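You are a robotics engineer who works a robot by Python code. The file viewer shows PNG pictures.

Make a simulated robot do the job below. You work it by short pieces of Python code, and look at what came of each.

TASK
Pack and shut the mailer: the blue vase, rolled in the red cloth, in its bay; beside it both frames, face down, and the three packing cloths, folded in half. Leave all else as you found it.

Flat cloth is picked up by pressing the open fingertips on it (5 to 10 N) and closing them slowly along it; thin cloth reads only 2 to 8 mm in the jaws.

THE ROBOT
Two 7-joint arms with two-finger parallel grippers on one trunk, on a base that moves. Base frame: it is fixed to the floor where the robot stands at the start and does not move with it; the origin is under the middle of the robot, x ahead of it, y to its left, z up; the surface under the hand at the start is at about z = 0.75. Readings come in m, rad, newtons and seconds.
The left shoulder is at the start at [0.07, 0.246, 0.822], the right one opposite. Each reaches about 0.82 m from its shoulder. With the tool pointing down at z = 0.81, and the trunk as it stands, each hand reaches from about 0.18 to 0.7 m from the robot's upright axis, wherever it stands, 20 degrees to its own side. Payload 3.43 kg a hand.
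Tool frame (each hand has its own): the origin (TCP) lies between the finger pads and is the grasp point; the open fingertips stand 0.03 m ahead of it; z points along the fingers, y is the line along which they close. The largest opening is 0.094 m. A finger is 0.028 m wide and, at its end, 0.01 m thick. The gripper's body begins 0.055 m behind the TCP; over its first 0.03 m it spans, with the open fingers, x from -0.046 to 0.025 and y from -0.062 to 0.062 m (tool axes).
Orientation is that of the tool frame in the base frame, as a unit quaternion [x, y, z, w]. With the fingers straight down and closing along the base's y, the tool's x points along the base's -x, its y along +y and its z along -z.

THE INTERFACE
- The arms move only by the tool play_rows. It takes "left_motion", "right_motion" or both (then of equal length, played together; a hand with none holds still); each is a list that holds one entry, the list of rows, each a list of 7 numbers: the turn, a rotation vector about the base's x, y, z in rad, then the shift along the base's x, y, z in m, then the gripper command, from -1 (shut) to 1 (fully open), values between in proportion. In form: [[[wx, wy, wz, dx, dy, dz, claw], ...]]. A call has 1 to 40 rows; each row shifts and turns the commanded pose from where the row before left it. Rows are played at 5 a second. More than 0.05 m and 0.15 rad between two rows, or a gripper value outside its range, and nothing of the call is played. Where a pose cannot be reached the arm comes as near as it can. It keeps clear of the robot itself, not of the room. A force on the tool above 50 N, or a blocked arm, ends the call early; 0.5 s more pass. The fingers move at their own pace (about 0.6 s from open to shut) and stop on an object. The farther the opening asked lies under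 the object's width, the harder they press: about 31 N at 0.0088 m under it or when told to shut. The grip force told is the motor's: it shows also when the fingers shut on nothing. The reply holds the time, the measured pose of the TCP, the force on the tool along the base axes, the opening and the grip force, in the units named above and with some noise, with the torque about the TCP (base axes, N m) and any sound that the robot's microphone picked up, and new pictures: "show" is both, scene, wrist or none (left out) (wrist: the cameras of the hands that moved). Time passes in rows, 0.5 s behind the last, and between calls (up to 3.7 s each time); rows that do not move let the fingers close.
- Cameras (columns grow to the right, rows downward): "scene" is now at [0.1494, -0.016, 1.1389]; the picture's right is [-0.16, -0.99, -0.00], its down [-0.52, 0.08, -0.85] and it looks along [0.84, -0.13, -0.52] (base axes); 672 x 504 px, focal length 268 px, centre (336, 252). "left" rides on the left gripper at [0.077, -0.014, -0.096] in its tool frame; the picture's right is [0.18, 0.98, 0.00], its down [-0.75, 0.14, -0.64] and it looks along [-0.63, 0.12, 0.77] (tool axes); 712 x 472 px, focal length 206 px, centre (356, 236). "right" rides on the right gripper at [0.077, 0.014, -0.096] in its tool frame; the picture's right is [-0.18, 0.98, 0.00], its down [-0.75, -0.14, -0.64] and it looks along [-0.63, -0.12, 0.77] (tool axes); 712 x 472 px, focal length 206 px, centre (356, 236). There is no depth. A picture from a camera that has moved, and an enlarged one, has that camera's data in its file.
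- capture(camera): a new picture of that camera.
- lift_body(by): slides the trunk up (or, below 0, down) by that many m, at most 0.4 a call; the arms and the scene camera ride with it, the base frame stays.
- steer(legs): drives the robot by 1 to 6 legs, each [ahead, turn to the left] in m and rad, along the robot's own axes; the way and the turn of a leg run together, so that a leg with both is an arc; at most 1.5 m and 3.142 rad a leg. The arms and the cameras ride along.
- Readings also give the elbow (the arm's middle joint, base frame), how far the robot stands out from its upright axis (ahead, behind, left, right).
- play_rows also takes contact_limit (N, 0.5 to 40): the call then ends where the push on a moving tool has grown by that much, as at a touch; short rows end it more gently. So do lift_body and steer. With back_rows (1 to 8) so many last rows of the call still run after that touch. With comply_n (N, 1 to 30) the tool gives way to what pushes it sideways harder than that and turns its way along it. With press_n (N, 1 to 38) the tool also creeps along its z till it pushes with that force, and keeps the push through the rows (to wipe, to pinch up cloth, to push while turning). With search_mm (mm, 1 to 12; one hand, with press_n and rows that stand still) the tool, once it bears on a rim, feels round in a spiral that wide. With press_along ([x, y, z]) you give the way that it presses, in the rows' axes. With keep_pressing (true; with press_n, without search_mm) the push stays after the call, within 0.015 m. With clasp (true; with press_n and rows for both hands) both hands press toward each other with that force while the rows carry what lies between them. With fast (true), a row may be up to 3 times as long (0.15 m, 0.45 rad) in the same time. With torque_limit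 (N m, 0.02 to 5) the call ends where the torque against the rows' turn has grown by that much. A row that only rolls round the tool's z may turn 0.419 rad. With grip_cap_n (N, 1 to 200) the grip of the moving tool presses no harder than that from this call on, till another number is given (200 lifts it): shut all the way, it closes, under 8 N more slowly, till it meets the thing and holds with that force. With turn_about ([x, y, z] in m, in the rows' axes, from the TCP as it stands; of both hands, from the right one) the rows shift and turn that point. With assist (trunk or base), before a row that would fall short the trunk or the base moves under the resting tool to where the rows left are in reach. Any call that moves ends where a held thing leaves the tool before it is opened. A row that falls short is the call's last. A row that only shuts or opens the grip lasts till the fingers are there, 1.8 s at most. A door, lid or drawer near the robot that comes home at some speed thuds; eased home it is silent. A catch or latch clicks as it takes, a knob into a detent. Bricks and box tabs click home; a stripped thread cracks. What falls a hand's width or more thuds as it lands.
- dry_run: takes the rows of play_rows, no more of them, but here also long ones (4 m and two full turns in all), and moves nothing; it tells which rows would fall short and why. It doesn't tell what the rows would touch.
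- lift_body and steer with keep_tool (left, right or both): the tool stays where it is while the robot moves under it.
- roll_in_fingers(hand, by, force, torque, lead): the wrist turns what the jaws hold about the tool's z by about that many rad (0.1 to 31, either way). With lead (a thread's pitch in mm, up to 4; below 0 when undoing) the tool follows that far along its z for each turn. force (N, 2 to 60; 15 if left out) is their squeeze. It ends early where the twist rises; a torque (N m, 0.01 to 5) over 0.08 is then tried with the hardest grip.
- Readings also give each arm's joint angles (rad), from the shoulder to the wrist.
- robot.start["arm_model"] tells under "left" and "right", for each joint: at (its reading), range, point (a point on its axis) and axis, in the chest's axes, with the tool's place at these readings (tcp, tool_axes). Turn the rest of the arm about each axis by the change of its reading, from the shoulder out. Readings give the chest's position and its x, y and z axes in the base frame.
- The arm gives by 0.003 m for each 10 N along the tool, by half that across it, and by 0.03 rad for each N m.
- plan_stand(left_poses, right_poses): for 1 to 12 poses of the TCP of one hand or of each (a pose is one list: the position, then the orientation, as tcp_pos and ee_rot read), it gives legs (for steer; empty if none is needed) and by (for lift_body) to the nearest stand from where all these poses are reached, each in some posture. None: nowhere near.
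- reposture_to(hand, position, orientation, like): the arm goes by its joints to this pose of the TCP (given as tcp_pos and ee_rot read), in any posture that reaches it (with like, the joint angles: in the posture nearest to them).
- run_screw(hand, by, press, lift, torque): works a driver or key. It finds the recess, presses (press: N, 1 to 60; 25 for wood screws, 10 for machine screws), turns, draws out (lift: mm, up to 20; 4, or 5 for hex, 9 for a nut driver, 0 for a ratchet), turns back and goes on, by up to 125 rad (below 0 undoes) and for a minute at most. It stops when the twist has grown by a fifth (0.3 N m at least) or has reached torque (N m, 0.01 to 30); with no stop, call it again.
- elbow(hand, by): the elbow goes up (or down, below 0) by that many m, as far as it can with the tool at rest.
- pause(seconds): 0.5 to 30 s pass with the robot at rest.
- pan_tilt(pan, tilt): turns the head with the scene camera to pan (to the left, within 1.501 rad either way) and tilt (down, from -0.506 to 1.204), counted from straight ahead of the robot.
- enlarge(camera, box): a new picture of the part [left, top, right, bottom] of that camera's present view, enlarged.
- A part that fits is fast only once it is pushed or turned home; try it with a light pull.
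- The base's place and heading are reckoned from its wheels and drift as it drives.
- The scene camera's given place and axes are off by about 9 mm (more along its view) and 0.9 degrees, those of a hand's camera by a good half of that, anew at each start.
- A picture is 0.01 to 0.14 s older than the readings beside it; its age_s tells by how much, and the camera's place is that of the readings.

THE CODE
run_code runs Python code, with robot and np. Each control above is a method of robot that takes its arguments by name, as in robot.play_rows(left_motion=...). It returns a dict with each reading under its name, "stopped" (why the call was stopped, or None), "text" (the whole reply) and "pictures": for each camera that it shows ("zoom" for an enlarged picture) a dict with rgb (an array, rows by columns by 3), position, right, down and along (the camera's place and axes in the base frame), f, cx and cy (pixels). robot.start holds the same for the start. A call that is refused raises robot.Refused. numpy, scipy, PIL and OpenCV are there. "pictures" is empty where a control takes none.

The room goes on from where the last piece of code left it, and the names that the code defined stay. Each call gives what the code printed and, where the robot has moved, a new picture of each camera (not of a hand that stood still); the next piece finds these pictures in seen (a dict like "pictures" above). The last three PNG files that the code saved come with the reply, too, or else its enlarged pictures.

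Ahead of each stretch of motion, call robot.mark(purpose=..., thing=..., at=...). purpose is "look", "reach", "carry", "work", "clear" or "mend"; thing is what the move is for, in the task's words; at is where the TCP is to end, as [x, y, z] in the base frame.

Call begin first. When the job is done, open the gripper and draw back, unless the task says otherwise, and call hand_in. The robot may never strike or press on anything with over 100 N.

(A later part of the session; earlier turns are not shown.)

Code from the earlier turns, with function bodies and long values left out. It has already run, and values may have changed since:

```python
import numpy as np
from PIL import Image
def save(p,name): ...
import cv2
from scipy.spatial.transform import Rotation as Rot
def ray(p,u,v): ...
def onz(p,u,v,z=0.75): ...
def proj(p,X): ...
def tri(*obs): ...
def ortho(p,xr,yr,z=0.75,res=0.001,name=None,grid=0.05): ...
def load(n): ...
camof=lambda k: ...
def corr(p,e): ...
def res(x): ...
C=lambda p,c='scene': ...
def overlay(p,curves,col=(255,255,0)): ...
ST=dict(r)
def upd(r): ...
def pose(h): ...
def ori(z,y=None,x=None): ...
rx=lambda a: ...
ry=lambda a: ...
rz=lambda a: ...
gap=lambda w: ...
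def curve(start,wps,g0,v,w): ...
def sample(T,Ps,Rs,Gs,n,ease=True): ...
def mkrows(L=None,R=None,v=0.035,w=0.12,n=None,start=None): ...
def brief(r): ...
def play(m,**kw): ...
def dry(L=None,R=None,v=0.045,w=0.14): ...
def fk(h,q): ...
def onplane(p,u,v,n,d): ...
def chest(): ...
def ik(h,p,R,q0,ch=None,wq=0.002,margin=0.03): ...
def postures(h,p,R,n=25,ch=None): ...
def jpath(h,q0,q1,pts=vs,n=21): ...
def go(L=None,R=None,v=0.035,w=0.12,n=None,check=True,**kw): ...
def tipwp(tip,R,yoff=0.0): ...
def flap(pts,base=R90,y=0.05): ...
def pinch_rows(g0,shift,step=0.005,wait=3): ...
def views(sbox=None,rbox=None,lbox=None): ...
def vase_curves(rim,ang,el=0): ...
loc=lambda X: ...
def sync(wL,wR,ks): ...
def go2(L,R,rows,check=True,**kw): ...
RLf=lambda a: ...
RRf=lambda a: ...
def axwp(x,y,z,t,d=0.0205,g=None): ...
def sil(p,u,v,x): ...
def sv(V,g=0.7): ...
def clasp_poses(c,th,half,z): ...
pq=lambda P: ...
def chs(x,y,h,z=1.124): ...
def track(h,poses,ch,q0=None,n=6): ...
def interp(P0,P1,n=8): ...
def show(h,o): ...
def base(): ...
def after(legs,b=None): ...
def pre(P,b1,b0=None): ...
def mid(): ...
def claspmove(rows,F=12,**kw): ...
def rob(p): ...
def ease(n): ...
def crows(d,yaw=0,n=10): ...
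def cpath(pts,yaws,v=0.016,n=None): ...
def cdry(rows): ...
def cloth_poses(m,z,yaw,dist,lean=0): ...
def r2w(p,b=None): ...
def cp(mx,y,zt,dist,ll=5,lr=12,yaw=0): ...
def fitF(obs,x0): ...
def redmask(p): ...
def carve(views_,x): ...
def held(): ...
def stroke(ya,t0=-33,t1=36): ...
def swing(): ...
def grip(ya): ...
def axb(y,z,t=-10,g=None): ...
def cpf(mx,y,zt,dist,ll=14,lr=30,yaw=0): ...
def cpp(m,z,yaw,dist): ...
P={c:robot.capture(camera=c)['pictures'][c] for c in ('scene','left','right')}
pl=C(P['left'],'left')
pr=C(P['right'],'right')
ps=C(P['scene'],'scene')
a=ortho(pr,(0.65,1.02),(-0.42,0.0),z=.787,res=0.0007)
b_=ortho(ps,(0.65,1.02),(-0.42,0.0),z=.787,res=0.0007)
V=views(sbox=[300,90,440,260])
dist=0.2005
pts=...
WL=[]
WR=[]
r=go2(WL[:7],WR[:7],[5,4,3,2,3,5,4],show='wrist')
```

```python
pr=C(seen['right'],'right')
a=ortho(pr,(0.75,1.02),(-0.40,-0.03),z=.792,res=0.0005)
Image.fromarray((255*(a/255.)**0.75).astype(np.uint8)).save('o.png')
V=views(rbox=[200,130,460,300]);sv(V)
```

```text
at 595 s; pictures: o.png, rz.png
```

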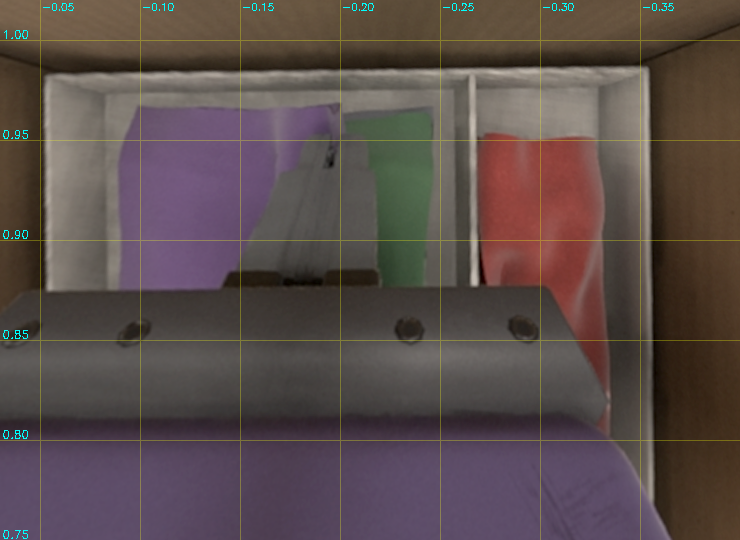

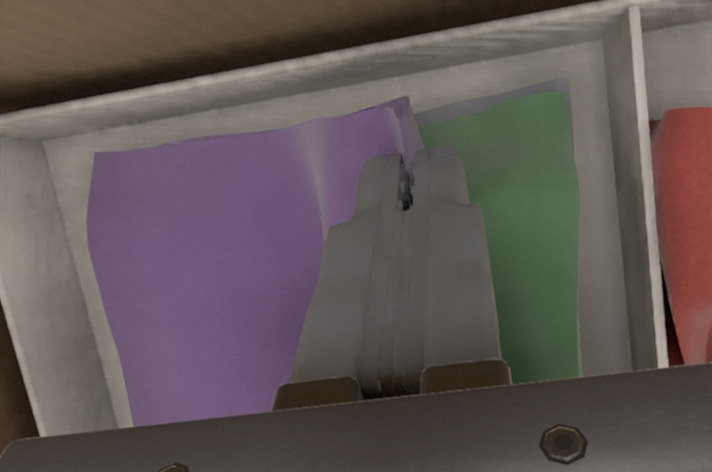

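```python
L_,R_=cpf(0.839,-0.232,0.802,dist,14,30,yaw=0.8)
r=go2([(L_[0],L_[1],-1)],[(R_[0],R_[1],-1)],[3])
robot.mark(purpose='clear',thing='purple packing cloth',at=[float(v) for v in L_[0]+[0,0,0.11]])
rows=[[0,0,0,0,0,0,gap(0.018)]]*3
r=play({'left_motion':[rows],'right_motion':[rows]})
r=go2([(L_[0]+[0,-0.004,0.03],L_[1],gap(0.018)),(L_[0]+[0,-0.004,0.11],L_[1],gap(0.018))],[(R_[0]+[-0.006,-0.004,0.03],R_[1],gap(0.018)),(R_[0]+[-0.035,-0.004,0.11],R_[1],gap(0.018))],[3,3],show='wrist')
```

```text
t=596.2 stopped=None
 l p=[ 0.7317 -0.2333  0.8309] z=[ 0.25  0.   -0.97] y=[-0.01  1.   -0.  ] F=[5.9, -3.1, -0.8] M=[0.51, -0.16, 0.03] gap=0.0022 grip=30.3
 r p=[ 0.9239 -0.2308  0.8282] z=[ 0.5   0.01 -0.87] y=[ 0.01 -1.   -0.  ] F=[-5.8, 2.7, -1.5] M=[-0.24, 0.07, -0.31] gap=0.0022 grip=31.2 
 left joints allow a turn about the tool's z of: [2.967, -0.698] | right joints allow a turn about the tool's z of: [3.84, -2.094]
t=598.0 stopped=None
 l p=[ 0.7327 -0.2336  0.8309] z=[ 0.25  0.   -0.97] y=[-0.01  1.    0.  ] F=[0.4, -2.9, -0.2] M=[0.46, -0.05, 0.04] gap=0.0181 grip=0.0
 r p=[ 0.9234 -0.2307  0.8282] z=[ 0.5   0.01 -0.87] y=[ 0.01 -1.   -0.  ] F=[0.4, 2.3, -3.3] M=[-0.23, -0.13, -0.27] gap=0.0181 grip=0.0 
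 left joints allow a turn about the tool's z of: [2.967, -0.698] | right joints allow a turn about the tool's z of: [3.84, -2.094]
t=600.0 stopped=None
 l p=[ 0.7291 -0.2377  0.9413] z=[ 0.24 -0.   -0.97] y=[-0.02  1.   -0.  ] F=[0.5, -3.0, -0.2] M=[0.46, -0.05, 0.02] gap=0.0181 grip=0.1
 r p=[ 0.8908 -0.2357  0.9375] z=[ 0.5   0.   -0.86] y=[ 0.01 -1.    0.  ] F=[0.2, 2.8, -3.9] M=[-0.28, -0.19, -0.31] gap=0.0181 grip=0.1 
 left joints allow a turn about the tool's z of: [2.618, -1.047] | right joints allow a turn about the tool's z of: [3.665, -2.269]
at 600 s; pictures: scene, right, left
```

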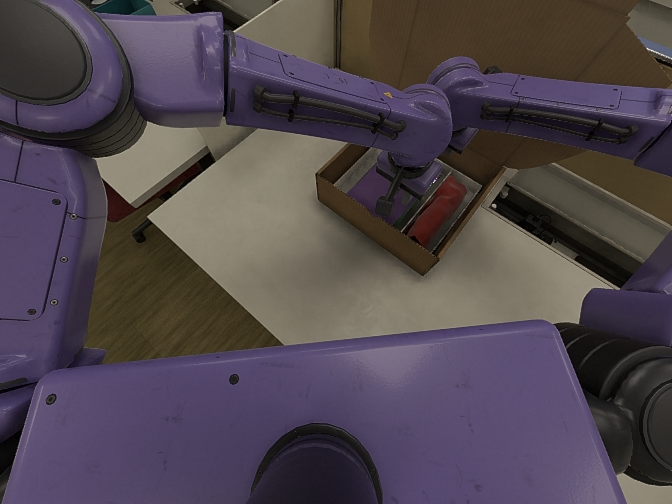

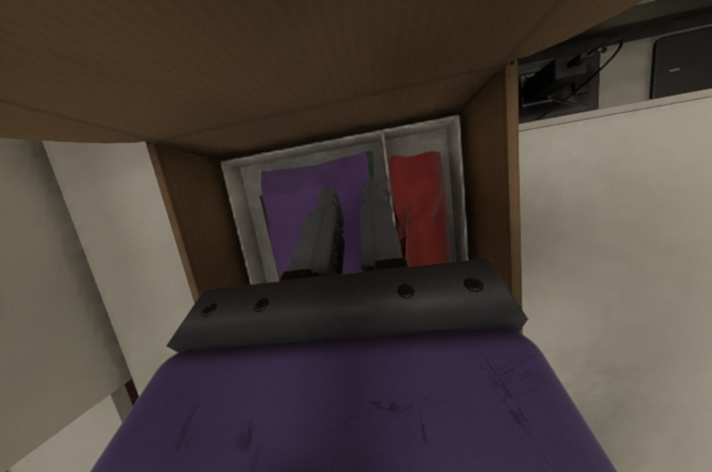

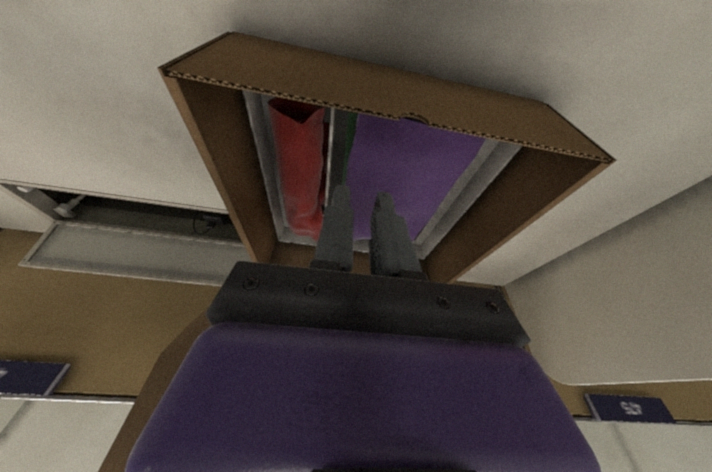

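```python
V=views(sbox=[300,120,510,290],rbox=[210,100,480,290],lbox=[220,70,540,280]);sv(V)
```

```text
at 600 s; pictures: sz.png, rz.png, lz.png
```

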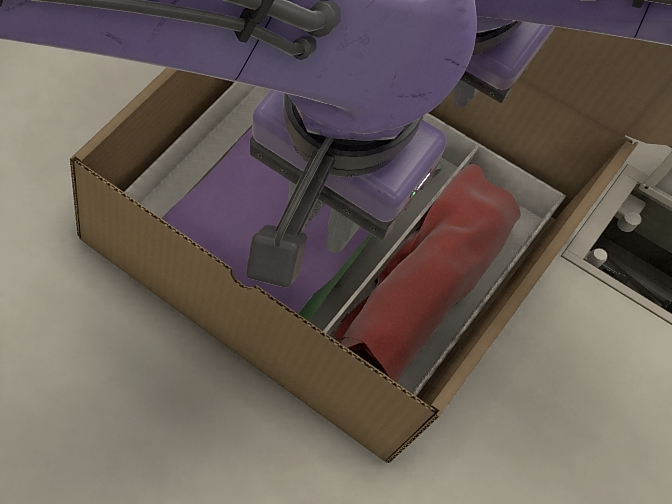

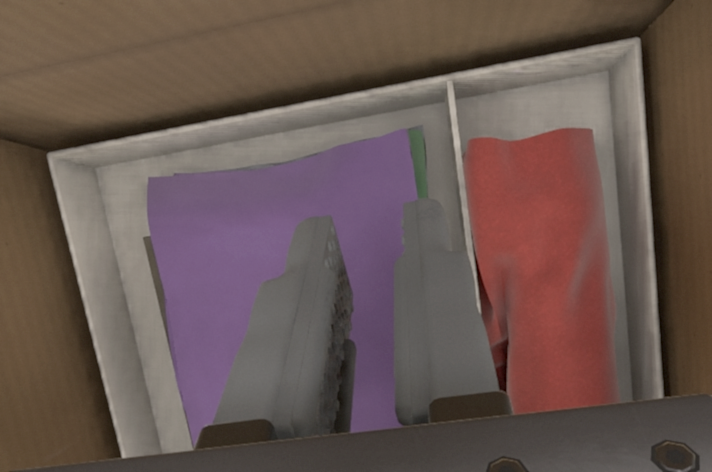

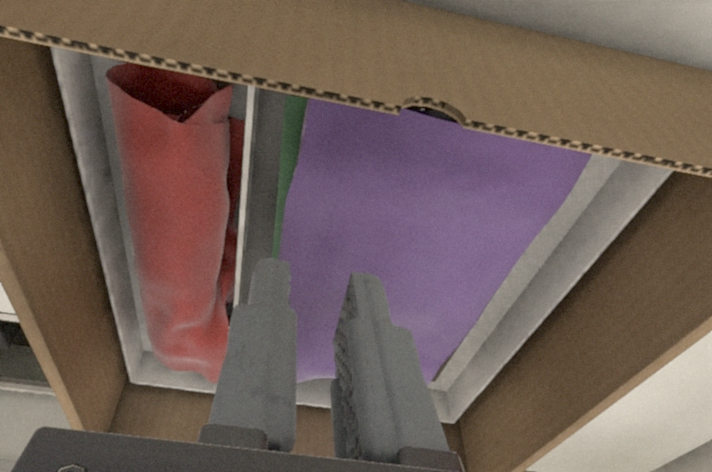

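```python
PK={k:dict(V[k]) for k in V}
PKs=dict(seen)
robot.mark(purpose='look',thing='mailer lid',at=[float(v) for v in pose('right')[0]])
r=upd(robot.pan_tilt(pan=-0.5,tilt=0.6));p=r['pictures']['scene'];print(p['position'],ST['chest position'],ST['trunk travel left (down, up)'])
```

```text
[ 0.443  -0.3445  1.4336] [0.3142, -0.4106, 1.1215] [-0.702, 0.138]
at 601 s; pictures: scene
```

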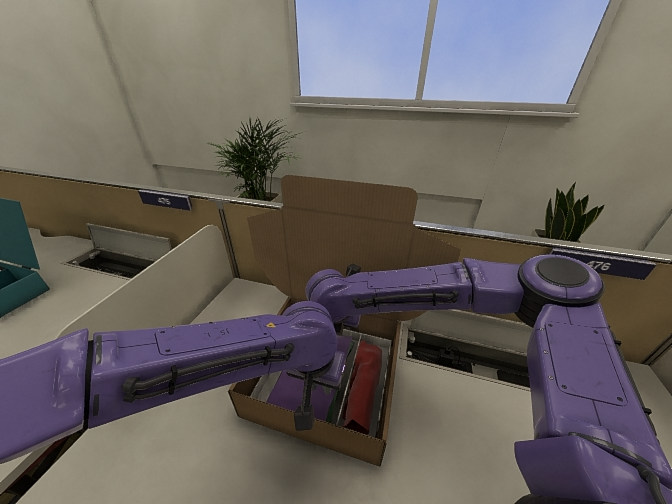

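```python
V=views(sbox=[230,160,480,347]);sv(V,0.8)
def orthoyz(p,x,yr,zr,res=0.0007,grid=0.05,k=0.0):
    zs=np.arange(zr[1],zr[0],-res);ys=np.arange(yr[1],yr[0],-res)
    Y,Z=np.meshgrid(ys,zs);X=x+k*(Z-0.862)
    uv=proj(p,np.stack([X,Y,Z],-1)).astype(np.float32)
    im=np.ascontiguousarray(cv2.remap(np.asarray(p['rgb']).astype(np.uint8),uv[...,0],uv[...,1],cv2.INTER_CUBIC))
    ov=im.copy()
    for z in np.arange(np.ceil(zr[0]/grid)*grid,zr[1],grid):
        r=int(round((zr[1]-z)/res));cv2.line(ov,(0,r),(im.shape[1],r),(255,255,0),1);cv2.putText(im,'%.2f'%z,(2,r-2),0,0.38,(0,255,255),1)
    for y in np.arange(np.ceil(yr[0]/grid)*grid,yr[1],grid):
        c=int(round((yr[1]-y)/res));cv2.line(ov,(c,0),(c,im.shape[0]),(255,255,0),1);cv2.putText(im,'%.2f'%y,(c+2,10),0,0.33,(0,255,255),1)
    return cv2.addWeighted(ov,0.2,im,0.8,0)
z=C(V['s'],'scene')
Image.fromarray((255*(orthoyz(z,0.992,(-0.52,0.1),(0.8,1.3))/255.)**0.75).astype(np.uint8)).save('o.png')
import glob; print(sorted(glob.glob('*'))[:200])
```

```text
['a.png', 'a_left.png', 'a_right.png', 'b.png', 'l.png', 'left_now.png', 'lz.png', 'now.json', 'o.png', 'o0.png', 'o1.png', 'o2.png', 'pics', 'printed.txt', 'right_now.png', 'rz.png', 's.png', 'scene_now.png', 'sz.png', 'z1.png', 'z2.png', 'z2_l.png', 'z2_r.png', 'z3.png', 'z_l.png', 'z_r.png', 'z_s.png']
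at 601 s; pictures: sz.png, o.png
```

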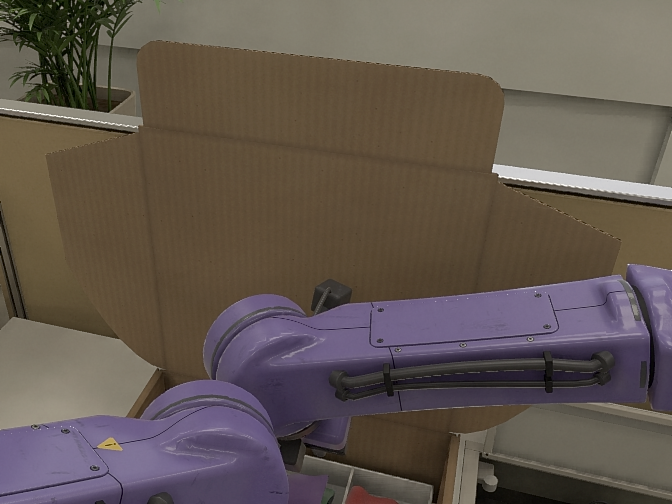

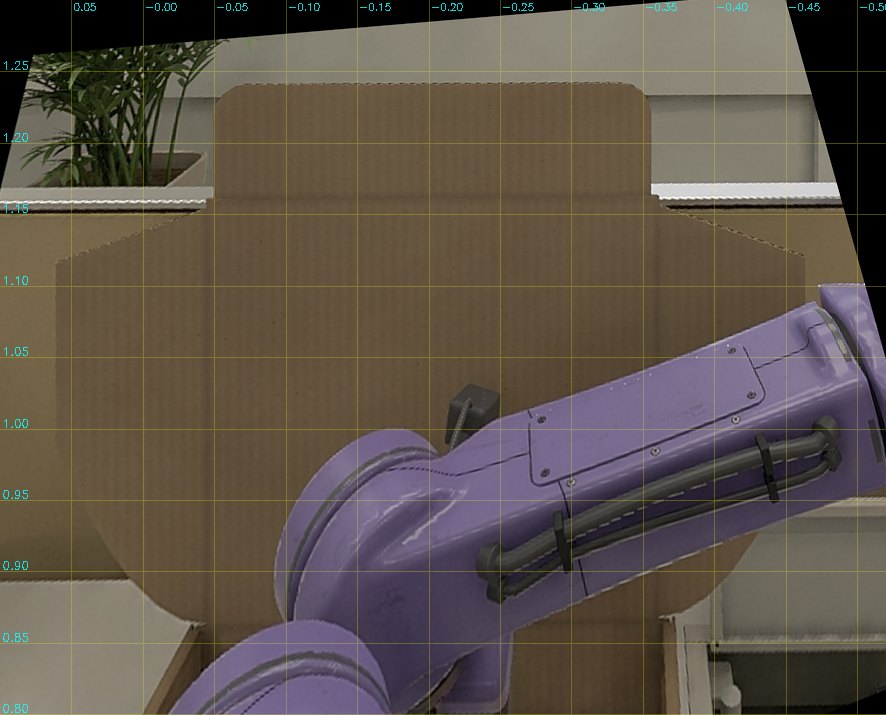

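```python
MB=dict(xh=0.991,yc=-0.2025,zh=0.862,yaw=0.8,hw=0.1575,L=0.300)
def mf(): 
    Q=Rot.from_rotvec([0,0,np.radians(MB['yaw'])]);return np.array([MB['xh'],MB['yc'],MB['zh']]),Q
def lidax(th):
    t=np.radians(th);return np.array([-np.cos(t),0,np.sin(t)]),np.array([-np.sin(t),0,-np.cos(t)])  # along lid, inward normal
def wingpt(h,th,ph,s,w):
    o,Q=mf();sg=1 if h=='left' else -1;u,n=lidax(th);p=np.radians(ph);ey=np.array([0,sg,0.])
    d=ey*np.cos(p)+n*np.sin(p)
    return o+Q.apply(u*s+ey*MB['hw']+d*w),Q.apply(u),Q.apply(d)
def wingpose(h,th,ph,s=0.19,w=0.088,tilt=35,cam=1,back=0):
    p,u,d=wingpt(h,th,ph,s,w);a=np.radians(tilt)
    z=-(d*np.cos(a)+u*np.sin(a));x=(u*np.cos(a)-d*np.sin(a))*cam
    return p-z*back,ori(z,x=x)
def seq(h,tilt,cam,s=0.19):
    return [wingpose(h,90,0,s,tilt=tilt,cam=cam,back=b) for b in(0.07,0.03,0)]+[wingpose(h,90,p,s,tilt=tilt,cam=cam) for p in range(15,91,15)]+[wingpose(h,t,90,s,tilt=tilt,cam=cam) for t in(80,70,62,55)]
for bx in(0.36,0.40):
  for cz in(1.124,1.24):
    ch=chs(bx,-0.205,0,cz)
    for tilt in(25,40):
      for cam in(1,-1):
        for h in('left',):
            S=seq(h,tilt,cam);ps_=postures(h,*S[0],n=12,ch=ch)
            res=[]
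            for q,el in ps_:
                o=track(h,S,ch,q);res.append((max(a[1] for a in o),q.round(2),o[-1][0].round(2)))
            res.sort(key=lambda a:a[0])
            print(bx,cz,tilt,cam,len(ps_),res[:1])
```

```text
0.36 1.124 25 1 5 [(np.float64(0.0023293386370702857), array([ 1.7 ,  0.79,  1.42,  0.73,  0.33, -2.  ,  2.24]), array([ 2.24, -0.37,  0.27,  2.4 , -0.49,  2.5 ,  2.26]))]
0.36 1.124 25 -1 5 [(np.float64(0.0023194118903464116), array([ 1.77,  0.78,  1.24,  0.73,  0.44, -1.98, -0.96]), array([ 2.24, -0.37,  0.27,  2.4 , -0.49,  2.5 , -0.88]))]
0.36 1.124 40 1 9 [(np.float64(0.01550736253923718), array([ 1.64,  0.77,  1.79,  0.8 ,  1.59,  2.08, -2.08]), array([ 1.17,  1.02,  1.34,  2.48, -1.11,  1.88,  1.13]))]
0.36 1.124 40 -1 9 [(np.float64(0.015503511723328497), array([ 2.09,  0.08, -0.68,  0.8 , -2.71,  2.35,  0.22]), array([ 2.46, -0.37,  0.34,  2.48, -0.1 ,  1.89, -0.51]))]
0.36 1.24 25 1 5 [(np.float64(7.074369642568102e-05), array([ 1.11,  0.64,  2.54,  0.68,  1.2 ,  2.18, -2.32]), array([ 0.05,  0.79,  2.12,  2.07, -1.8 ,  1.35,  1.47]))]
0.36 1.24 25 -1 7 [(np.float64(0.0018248567789113284), array([ 1.4 ,  0.77,  1.65,  0.68,  0.14, -1.93, -1.08]), array([ 1.76, -0.37,  0.11,  2.07, -0.83,  2.83, -1.17]))]
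0.36 1.24 40 1 7 [(np.float64(3.061310297538159e-05), array([ 1.9 ,  0.7 ,  0.74,  0.88,  0.43, -1.67,  1.86]), array([ 1.93, -0.28,  0.21,  2.23, -0.47,  2.28,  2.33]))]
0.36 1.24 40 -1 7 [(np.float64(2.9466434603479942e-05), array([ 1.97,  0.63,  0.52,  0.88,  0.63, -1.67, -1.36]), array([ 1.89, -0.13,  0.25,  2.23, -0.64,  2.35, -1.  ]))]
0.4 1.124 25 1 8 [(np.float64(0.03361646216158546), array([ 1.7 ,  1.  ,  1.48,  1.07,  0.19, -1.84,  2.23]), array([ 2.21, -0.37,  0.33,  2.48, -0.72,  2.83,  2.  ]))]
0.4 1.124 25 -1 11 [(np.float64(0.03360529570310364), array([ 2.22,  0.25, -0.41,  1.07, -2.82,  2.27,  0.13]), array([ 2.21, -0.37,  0.33,  2.48, -0.72,  2.83, -1.15]))]
0.4 1.124 40 1 6 [(np.float64(0.045859059235150226), array([ 2.19,  0.86,  0.81,  1.12,  0.31, -1.75,  2.13]), array([ 2.34, -0.37,  0.4 ,  2.48, -0.14,  2.13,  2.48]))]
0.4 1.124 40 -1 10 [(np.float64(0.04584073453684159), array([ 2.05, -0.16, -1.07,  1.12, -2.75,  2.79, -0.32]), array([ 2.34, -0.37,  0.4 ,  2.48, -0.14,  2.13, -0.66]))]
0.4 1.24 25 1 9 [(np.float64(0.000285587121204238), array([ 2.03,  0.4 , -0.17,  1.04, -2.83,  1.98, -2.94]), array([ 1.3 ,  0.61,  0.68,  2.14, -2.83, -2.68,  0.18]))]
0.4 1.24 25 -1 9 [(np.float64(0.029179645639156537), array([ 1.79,  0.  , -0.89,  1.04, -2.54,  2.69, -0.38]), array([ 1.79, -0.37,  0.16,  2.16, -0.81,  2.83, -1.17]))]
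0.4 1.24 40 1 7 [(np.float64(3.426384473492437e-05), array([ 0.98,  0.82,  2.54,  1.17,  1.17,  2.07, -2.  ]), array([ 0.22,  0.96,  1.87,  2.31, -1.51,  1.56,  1.23]))]
0.4 1.24 40 -1 11 [(np.float64(2.409156194143107e-05), array([ 2.12,  0.77,  0.49,  1.17,  0.47, -1.52, -1.41]), array([ 1.89, -0.34,  0.23,  2.31, -0.54,  2.49, -0.9 ]))]
at 601 s; pictures: none, as the robot has not moved
```

```python
robot.mark(purpose='reach',thing='wings of the mailer lid',at=[0.99,0.055,1.06])
r=upd(robot.lift_body(by=0.125));brief(r);print(ST['chest position'])
bb=base();Qb=Rot.from_rotvec([0,0,bb[2]])
def trav(h,lean=30):
    sg=1 if h=='left' else -1;a=np.radians(lean)
    R=Qb*ori([np.sin(a),-sg*0.25,-np.cos(a)],x=[-sg*1.0,0.5,0])
    return np.r_[r2w((0.47,sg*0.21)),1.14],R
TL,TR=trav('left'),trav('right');print(TL[0],TL[1].as_matrix().round(2),TR[0],TR[1].as_matrix().round(2))
dry(L=[(TL[0],TL[1],gap(0.04))],R=[(TR[0],TR[1],gap(0.04))])
```

```text
t=603.6 stopped=None
 l p=[ 0.7288 -0.2382  1.0654] z=[ 0.24 -0.   -0.97] y=[-0.02  1.   -0.  ] F=[0.5, -3.5, -0.1] M=[0.54, -0.03, 0.03] gap=0.0181 grip=0.0
 r p=[ 0.8914 -0.2353  1.0617] z=[ 0.5   0.   -0.86] y=[ 0.01 -1.    0.  ] F=[-0.1, 2.2, -3.6] M=[-0.22, -0.21, -0.27] gap=0.0181 grip=0.0 
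 
[0.3144, -0.4105, 1.2464]
[0.4855 0.0732 1.14  ] [[-0.79 -0.34  0.51]
 [-0.28  0.94  0.18]
 [-0.54 -0.   -0.84]] [ 0.7888 -0.2173  1.14  ] [[ 0.25  0.96  0.16]
 [ 0.8  -0.3   0.52]
 [ 0.54  0.   -0.84]]
every row is in reach
at 604 s; pictures: scene, right, left
```

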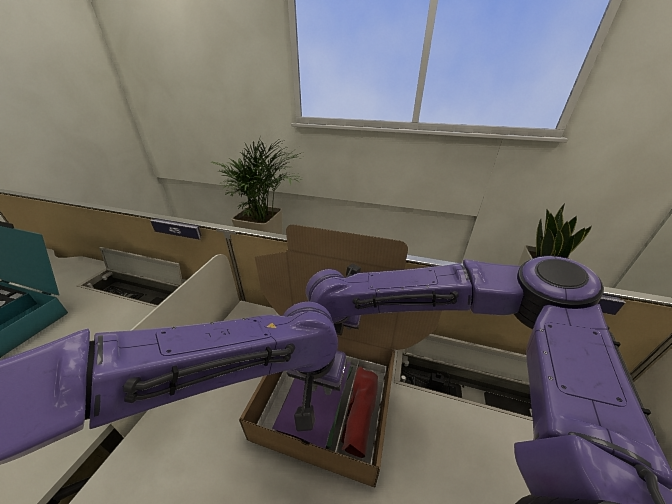

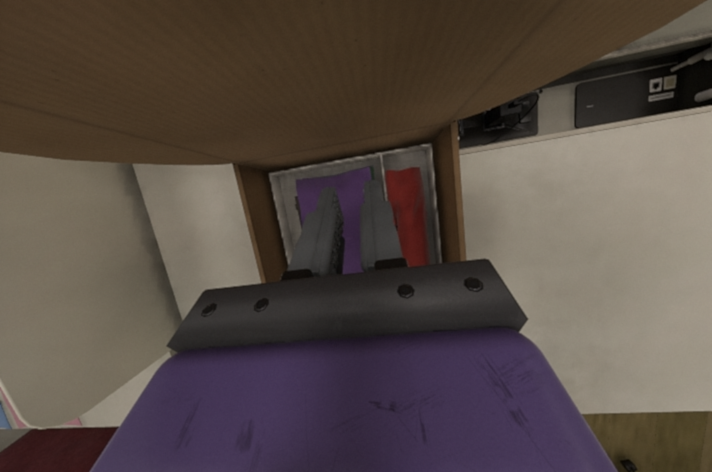

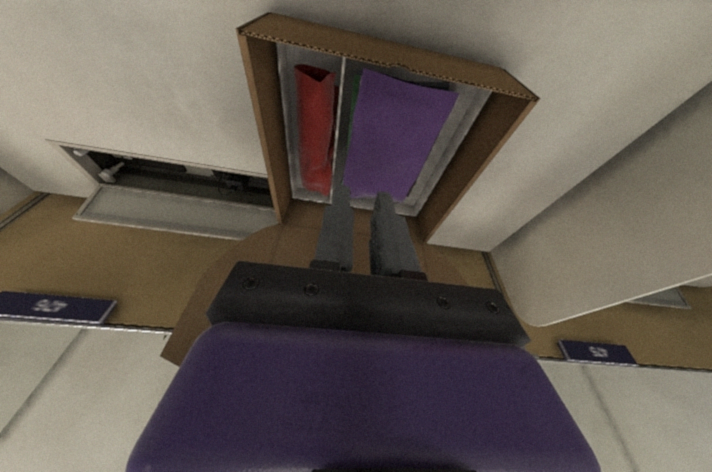

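```python
PK2=dict(seen)
r=go(L=[(TL[0],TL[1],gap(0.04))],R=[(TR[0],TR[1],gap(0.04))],v=0.04)
print(ST['left_elbow'],ST['right_elbow'],ST['stands out'])
bb=base();h1=np.radians(-49);yt=-0.207;s1=(yt-bb[1])/np.sin(h1)
legs=[[0,float(h1-bb[2])],[float(s1),0]]
print(legs,after(legs))
```

```text
t=606.7 stopped=None
 l p=[0.4854 0.0735 1.1404] z=[ 0.51  0.18 -0.84] y=[-0.34  0.94  0.  ] F=[1.4, -4.1, 0.6] M=[0.53, 0.07, 0.22] gap=0.0401 grip=0.0
 r p=[ 0.7876 -0.2178  1.1409] z=[ 0.16  0.52 -0.84] y=[ 0.96 -0.29 -0.  ] F=[0.8, 2.6, -3.6] M=[-0.05, 0.02, -0.09] gap=0.0401 grip=0.0 
 left joints allow a turn about the tool's z of: [3.84, -2.269] | right joints allow a turn about the tool's z of: [5.236, -0.698]
[0.057, 0.051, 1.348] [0.804, -0.648, 1.281] [0.51, 0.27, 0.58, 0.59]
[[0, -1.6622113334772215], [-0.2709651571398319, 0]] [ 0.1343 -0.207  -0.8552]
at 607 s; pictures: scene, right, left
```

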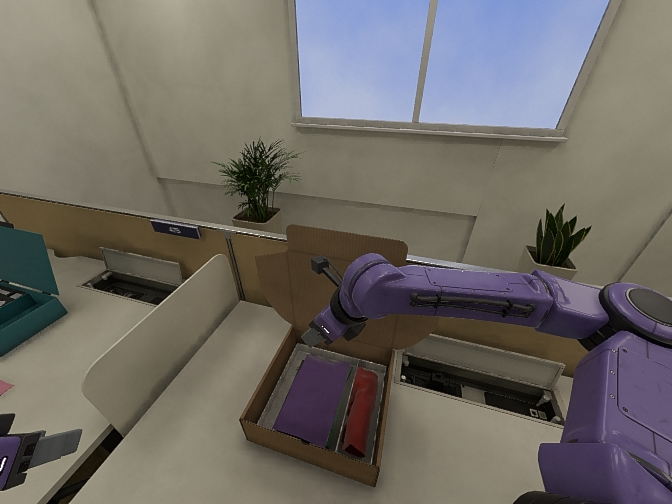

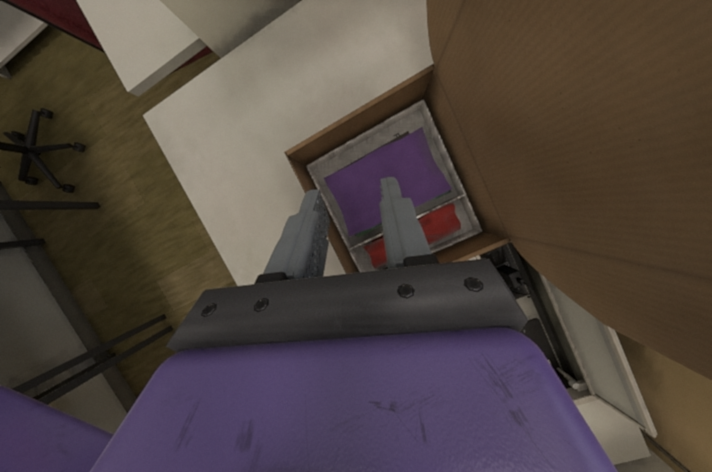

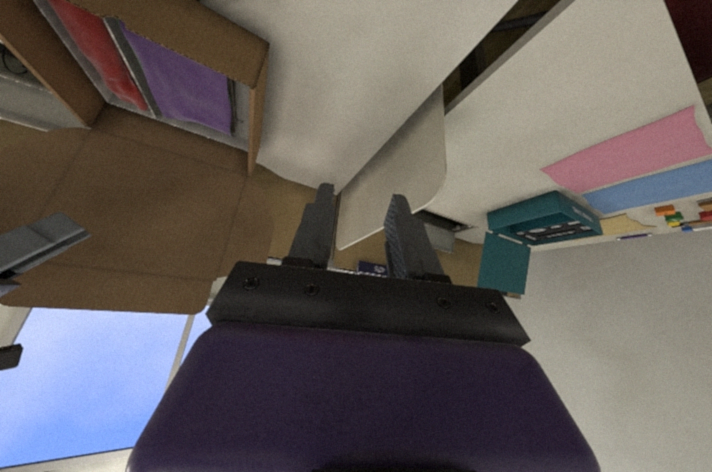

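```python
Vp=views(sbox=[230,330,430,490]);sv(Vp)
r=upd(robot.steer(legs=legs));print(r['stopped'],base())
bb=base();y_err=-0.207-bb[1]
if not r['stopped']:
    r=upd(robot.steer(legs=[[0,float(np.radians(0.8)-bb[2])],[float(0.355-bb[0]),0]]));brief(r);print(base())
    r=upd(robot.pan_tilt(pan=0,tilt=0.75))
```

```text
stopped in leg 1: the robot was blocked (the scanner: something stands in the base's way); the commanded pose is now the measured one [ 0.315  -0.4103 -0.849 ]
at 615 s; pictures: scene, right, left, sz.png
```

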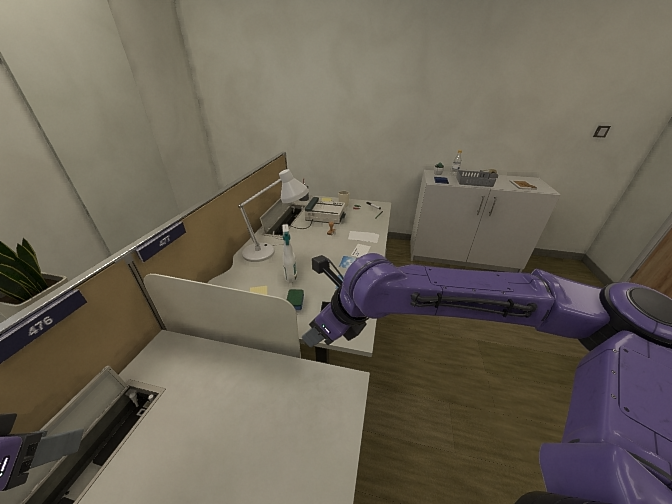

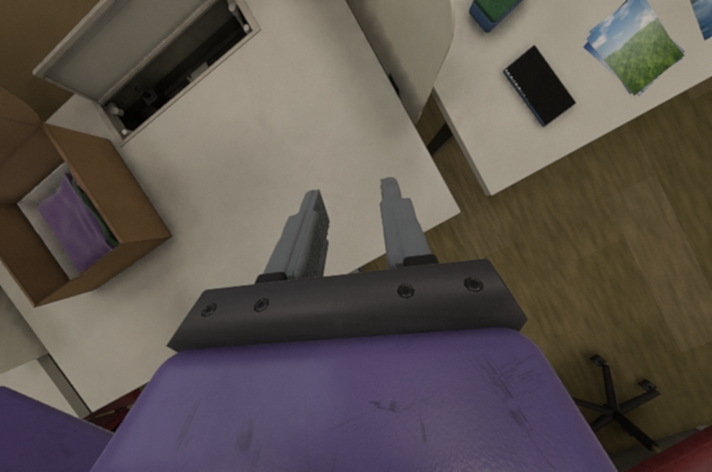

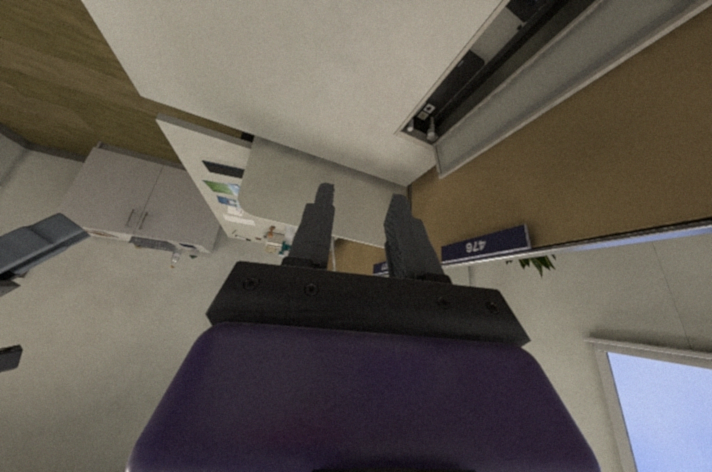

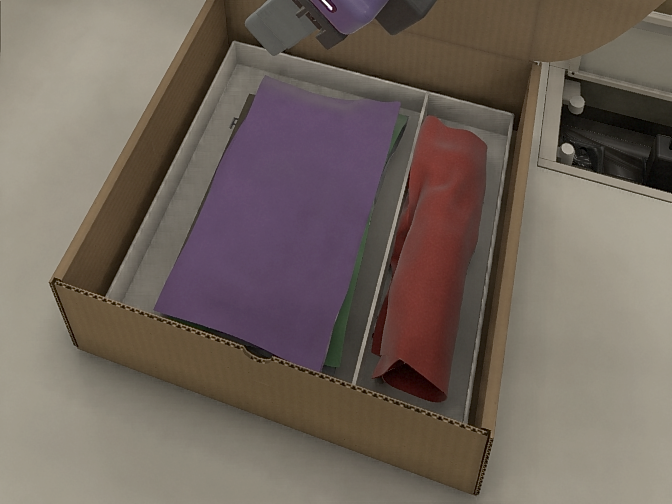

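```python
print(r['text'])
pr=C(seen['right'],'right');print(onz(pr,460,212,.75),onz(pr,330,270,.75),onz(pr,160,358,.75),onz(pr,92,411,.75))
print('box',onz(pr,171,237,.75),onz(pr,94,288,.75))
bb=base()
for s in(1,-1): print(r2w((-0.10,0.125*s)))
```

```text
clock: 615.4
left_tcp_pos: [0.78, -0.6265, 1.14]
left_ee_rot: [0.587, 0.759, -0.171, 0.224]
left_ft_force: [-4.2, -1.1, 0.5]
left_moment: [0.05, -0.56, 0.24]
left_finger_gap: 0.0401
left_gripper_force: 0.1
left_joint angles: [2.618, 1.161, 0.646, 2.302, -1.286, -1.058, 0.892]
left_elbow: [0.798, -0.198, 1.348]
right_tcp_pos: [0.4624, -0.9003, 1.1415]
right_ee_rot: [0.941, -0.188, 0.277, 0.054]
right_ft_force: [1.7, -0.9, -3.7]
right_moment: [0.0, -0.06, -0.06]
right_finger_gap: 0.0401
right_gripper_force: 0.1
right_joint angles: [1.984, 1.307, 1.326, 2.306, -1.321, -1.326, -2.176]
right_elbow: [0.032, -0.877, 1.281]
trunk travel left (down, up): [-0.826, 0.014]
robot x, y, heading: [0.315, -0.4103, -0.849]
stands out: [0.51, 0.27, 0.58, 0.59]
chest position: [0.3139, -0.4106, 1.2459]
chest axes: [[0.6554, -0.7552, -0.0001], [0.7552, 0.6554, 0.0], [0.0001, -0.0001, 1.0]]
head pan, tilt: [-0.499, 0.6]
stops so far: 1
stopped in leg 1: the robot was blocked (the scanner: something stands in the base's way); the commanded pose is now the measured one
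[ 0.358  -1.0772  0.75  ] [ 0.3921 -0.7285  0.75  ] [ 0.4177 -0.1106  0.75  ] [0.3786 0.2515 0.75  ]
box [ 0.696  -0.3834  0.75  ] [ 0.7048 -0.058   0.75  ]
[ 0.3428 -0.2526]
[ 0.1551 -0.4178]
at 615 s; pictures: none, as the robot has not moved
```

```python
bb=base();s1=(-0.208-bb[1])/np.sin(bb[2])
r=upd(robot.steer(legs=[[float(s1),0]]));print(r['stopped'],base())
bb=base()
if not r['stopped']:
    r=upd(robot.steer(legs=[[0,float(np.radians(0.5)-bb[2])],[float(0.355-bb[0]),0]]));brief(r);print(base())
    r=upd(robot.pan_tilt(pan=0,tilt=0.75))
```

```text
None [ 0.1403 -0.2096 -0.854 ]
t=622.3 stopped=None
 l p=[0.8171 0.0165 1.1396] z=[ 0.49 -0.23 -0.84] y=[0.42 0.91 0.  ] F=[-2.1, -3.4, 0.5] M=[0.38, -0.34, 0.21] gap=0.0401 grip=0.0
 r p=[ 0.8265 -0.4029  1.141 ] z=[ 0.48  0.26 -0.84] y=[ 0.47 -0.88 -0.  ] F=[2.3, 1.2, -3.1] M=[-0.02, 0.07, -0.08] gap=0.0401 grip=0.1 
 stops so far: 1
[ 0.3546 -0.201   0.024 ]
at 624 s; pictures: scene, right, left
```

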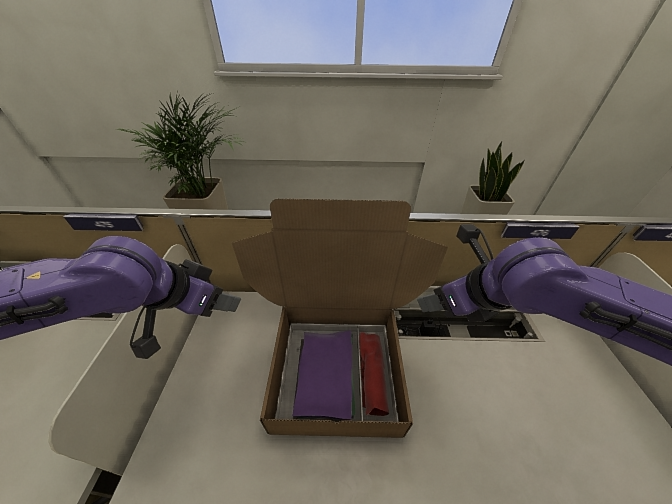

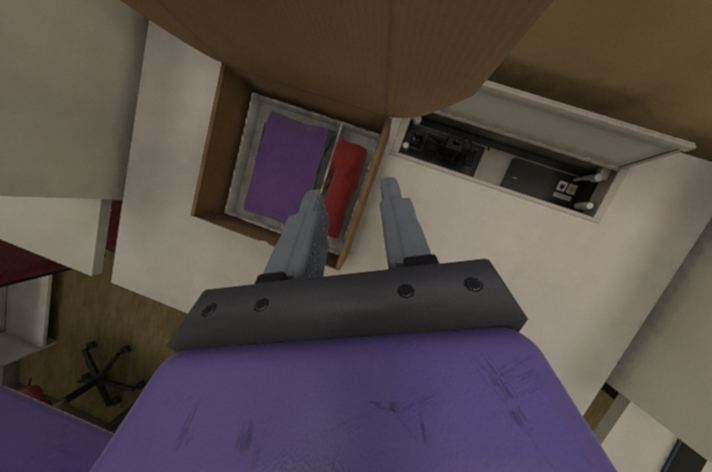

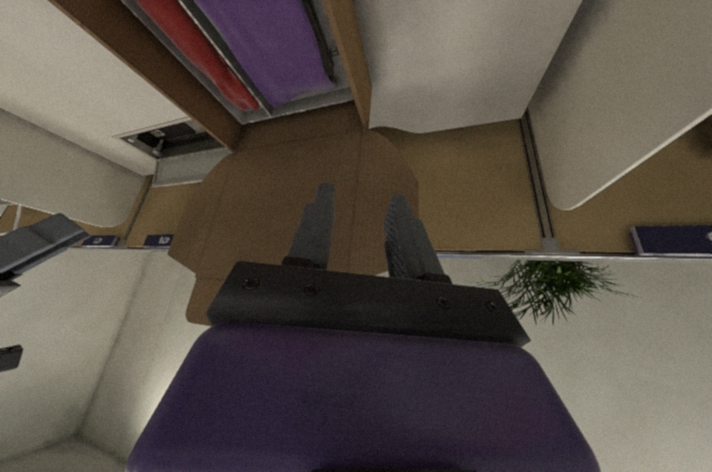

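```python
S0={c:robot.capture(camera=c)['pictures'][c] for c in('scene','left','right')}
V1=views(sbox=[220,180,460,360],lbox=[150,90,450,340],rbox=[170,0,510,290]);sv(V1,0.7)
V2=views(sbox=[240,290,440,440])
```

```text
at 624 s; pictures: sz.png, rz.png, lz.png
```

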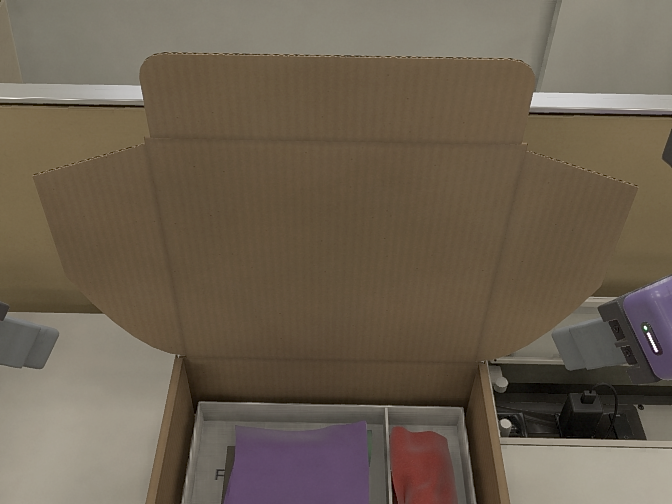

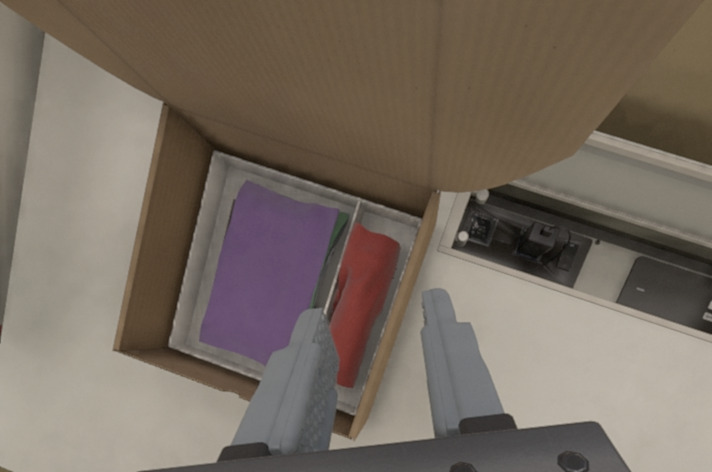

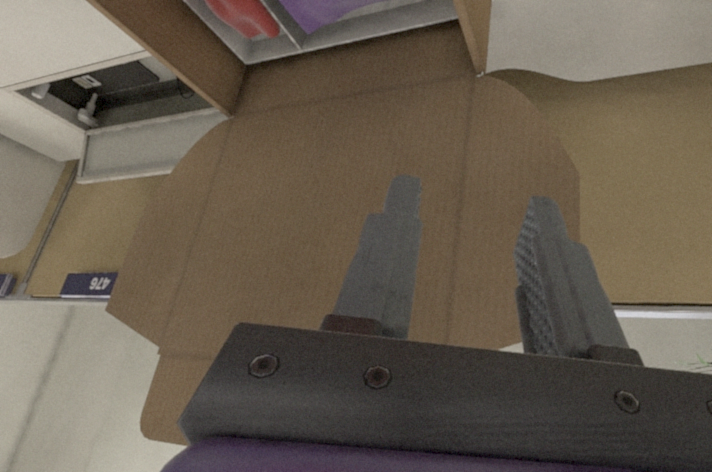

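```python
s1_=C(V1['s'],'scene');l1=C(V1['l'],'left');r1=C(V1['r'],'right');s2_=C(V2['s'],'scene')
print('R wing tip',tri((s1_,638,187),(l1,106,309)))
print('R lid corner',tri((s1_,526,143),(l1,159,353)))
print('R wing low corner',tri((s1_,599,288),(l1,171,175),(r1,574,156)),tri((l1,171,175),(r1,574,156)))
print('L wing low corner',tri((s1_,68,276),(l1,579,179)))
print('L back wall top',tri((s1_,175,355),(l1,486,72),(r1,163,103)),tri((l1,486,72),(r1,163,103)))
print('R back wall top',tri((s1_,488,361),(r1,440,191)))
print('tray BL',tri((l1,458,20),(r1,213,151),(s1_,198,402)))
print('tray BR',tri((l1,245,66),(r1,421,218),(s1_,464,408)))
print('divider',tri((l1,301,48),(r1,360,198),(s1_,386,407)))
print('front L',onz(r1,113,349,.861),'front R',onz(r1,356,439,.861))
Image.fromarray(np.asarray(V2['s']['rgb'])).save('sz.png')
```

```text
R wing tip (array([ 0.9995, -0.4715,  1.1179]), [0.0011822480582697151, 0.0011822480582695922])
R lid corner (array([ 0.9997, -0.3671,  1.1624]), [0.0010855246818145948, 0.0010855246818146868])
R wing low corner (array([ 1.0354, -0.4902,  0.9293]), [0.012014375111726566, 0.01046325616938478, 0.005332229963896834]) (array([ 1.0312, -0.4868,  0.9254]), [0.005426879352644307, 0.005426879352644251])
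L wing low corner (array([0.9939, 0.0481, 0.9955]), [0.00306310182100235, 0.003063101821002281])
L back wall top (array([ 0.9984, -0.0404,  0.863 ]), [0.0004181327406808074, 0.00012032451674189192, 0.0003553810581320935]) (array([ 0.9985, -0.0403,  0.8631]), [0.00015449578551855294, 0.00015449578551868527])
R back wall top (array([ 0.9972, -0.3798,  0.8689]), [0.0016923467993780067, 0.001692346799377986])
tray BL (array([ 0.9815, -0.0673,  0.804 ]), [0.003501190930594084, 0.003418237243149778, 0.0056377323912632825])
tray BR (array([ 0.9873, -0.3623,  0.7966]), [0.0014181982190024387, 0.0023000793130176435, 0.003497180703632606])
divider (array([ 0.988 , -0.2752,  0.79  ]), [0.001821030635769215, 0.0031461551400268134, 0.001378040278134114])
front L [ 0.6973 -0.0399  0.861 ] front R [ 0.6982 -0.3805  0.861 ]
at 624 s; pictures: sz.png
```

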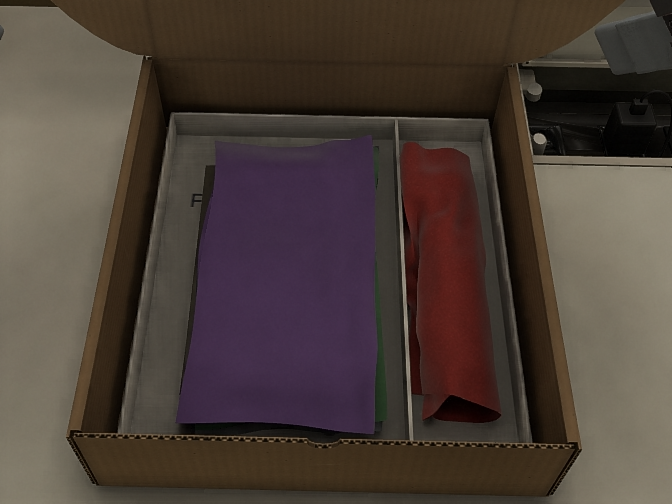

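```python
MB=dict(xh=0.9985,yc=-0.2103,zh=0.862,yaw=0.2,hw=0.1575,L=0.300,T=0.08)
WO=[(0,0),(0.003,0.015),(0.013,0.035),(0.033,0.055),(0.063,0.075),(0.103,0.095),(0.13,0.105),(0.256,0.105),(0.293,0.003),(0.293,0)]
def tuckpt(th,be,t,y=0,off=0):
    o,Q=mf();u,n=lidax(th);ut,nt=lidax(th-be)
    return o+Q.apply(u*MB['L']+ut*t-nt*off+np.array([0,y,0]))
def wire(th=90,pl=0,pr=0,be=0):
    o,Q=mf();cs=[]
    for h,ph in(('left',pl),('right',pr)):
        cs.append([wingpt(h,th,ph,s,w)[0] for s,w in WO+[(0,0)]])
    cs.append([tuckpt(th,be,t,y) for t,y in[(0,.153),(.08,.153),(.08,-.153),(0,-.153),(0,.153)]])
    cs.append([o+Q.apply([x,y,0]) for x,y in[(0,.17),(-.301,.17),(-.301,-.17),(0,-.17),(0,.17)]])
    return cs
def ovl(p,cs,g=0.7):
    q=dict(p);q['rgb']=(np.clip((np.asarray(p['rgb'])/255.)**g,0,1)*255).astype(np.uint8)
    segs=[]
    for c in cs:
        c=np.array(c)
        for a,b_ in zip(c[:-1],c[1:]):
            pts=a+np.linspace(0,1,12)[:,None]*(b_-a);ok=(pts-np.array(p['position']))@np.array(p['along'])>0.02
            if ok.sum()>1: segs.append(pts[ok])
    return overlay(q,segs)
for n,p in(('sz',s1_),('lz',l1),('rz',r1)): Image.fromarray(ovl(p,wire())).save(n+'.png')
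```

```text
at 624 s; pictures: sz.png, lz.png, rz.png
```

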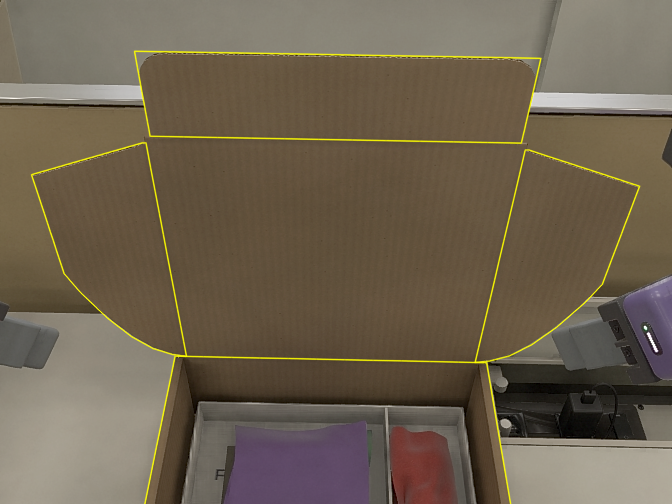

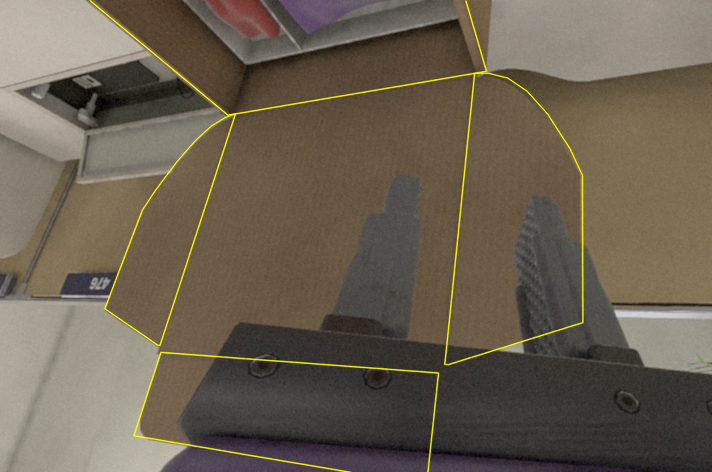

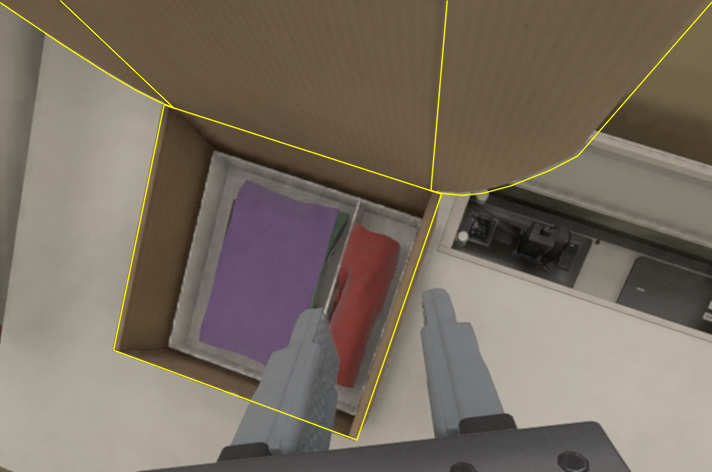

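```python
im=orthoyz(s1_,0.998,(-0.49,0.07),(0.84,1.26),res=0.0005,grid=10)
g=im.astype(float).mean(2);ys=np.arange(0.07,-0.49,-0.0005);zs=np.arange(1.26,0.84,-0.0005)
from scipy.ndimage import gaussian_filter1d as gf
pr_=gf(g[(zs<1.11)&(zs>1.0)].mean(0),3)
for lo,hi in((-0.065,-0.04),(-0.38,-0.355)):
    m=(ys>lo)&(ys<hi);print('crease y',ys[m][np.argmin(pr_[m])])
pz=gf(g[:,(ys<-0.1)&(ys>-0.3)].mean(1),3)
for lo,hi in((1.15,1.175),(0.85,0.875)):
    m=(zs>lo)&(zs<hi);print('crease z',zs[m][np.argmin(pz[m])])
a=ortho(s2_,(0.68,1.02),(-0.40,-0.02),z=.862,res=0.0004,grid=0.02)
Image.fromarray((255*(a/255.)**0.7).astype(np.uint8)).save('o.png')
```

```text
crease y -0.0530000000000001
crease y -0.3675000000000004
crease z 1.161000000000011
crease z 0.861000000000044
at 624 s; pictures: o.png
```

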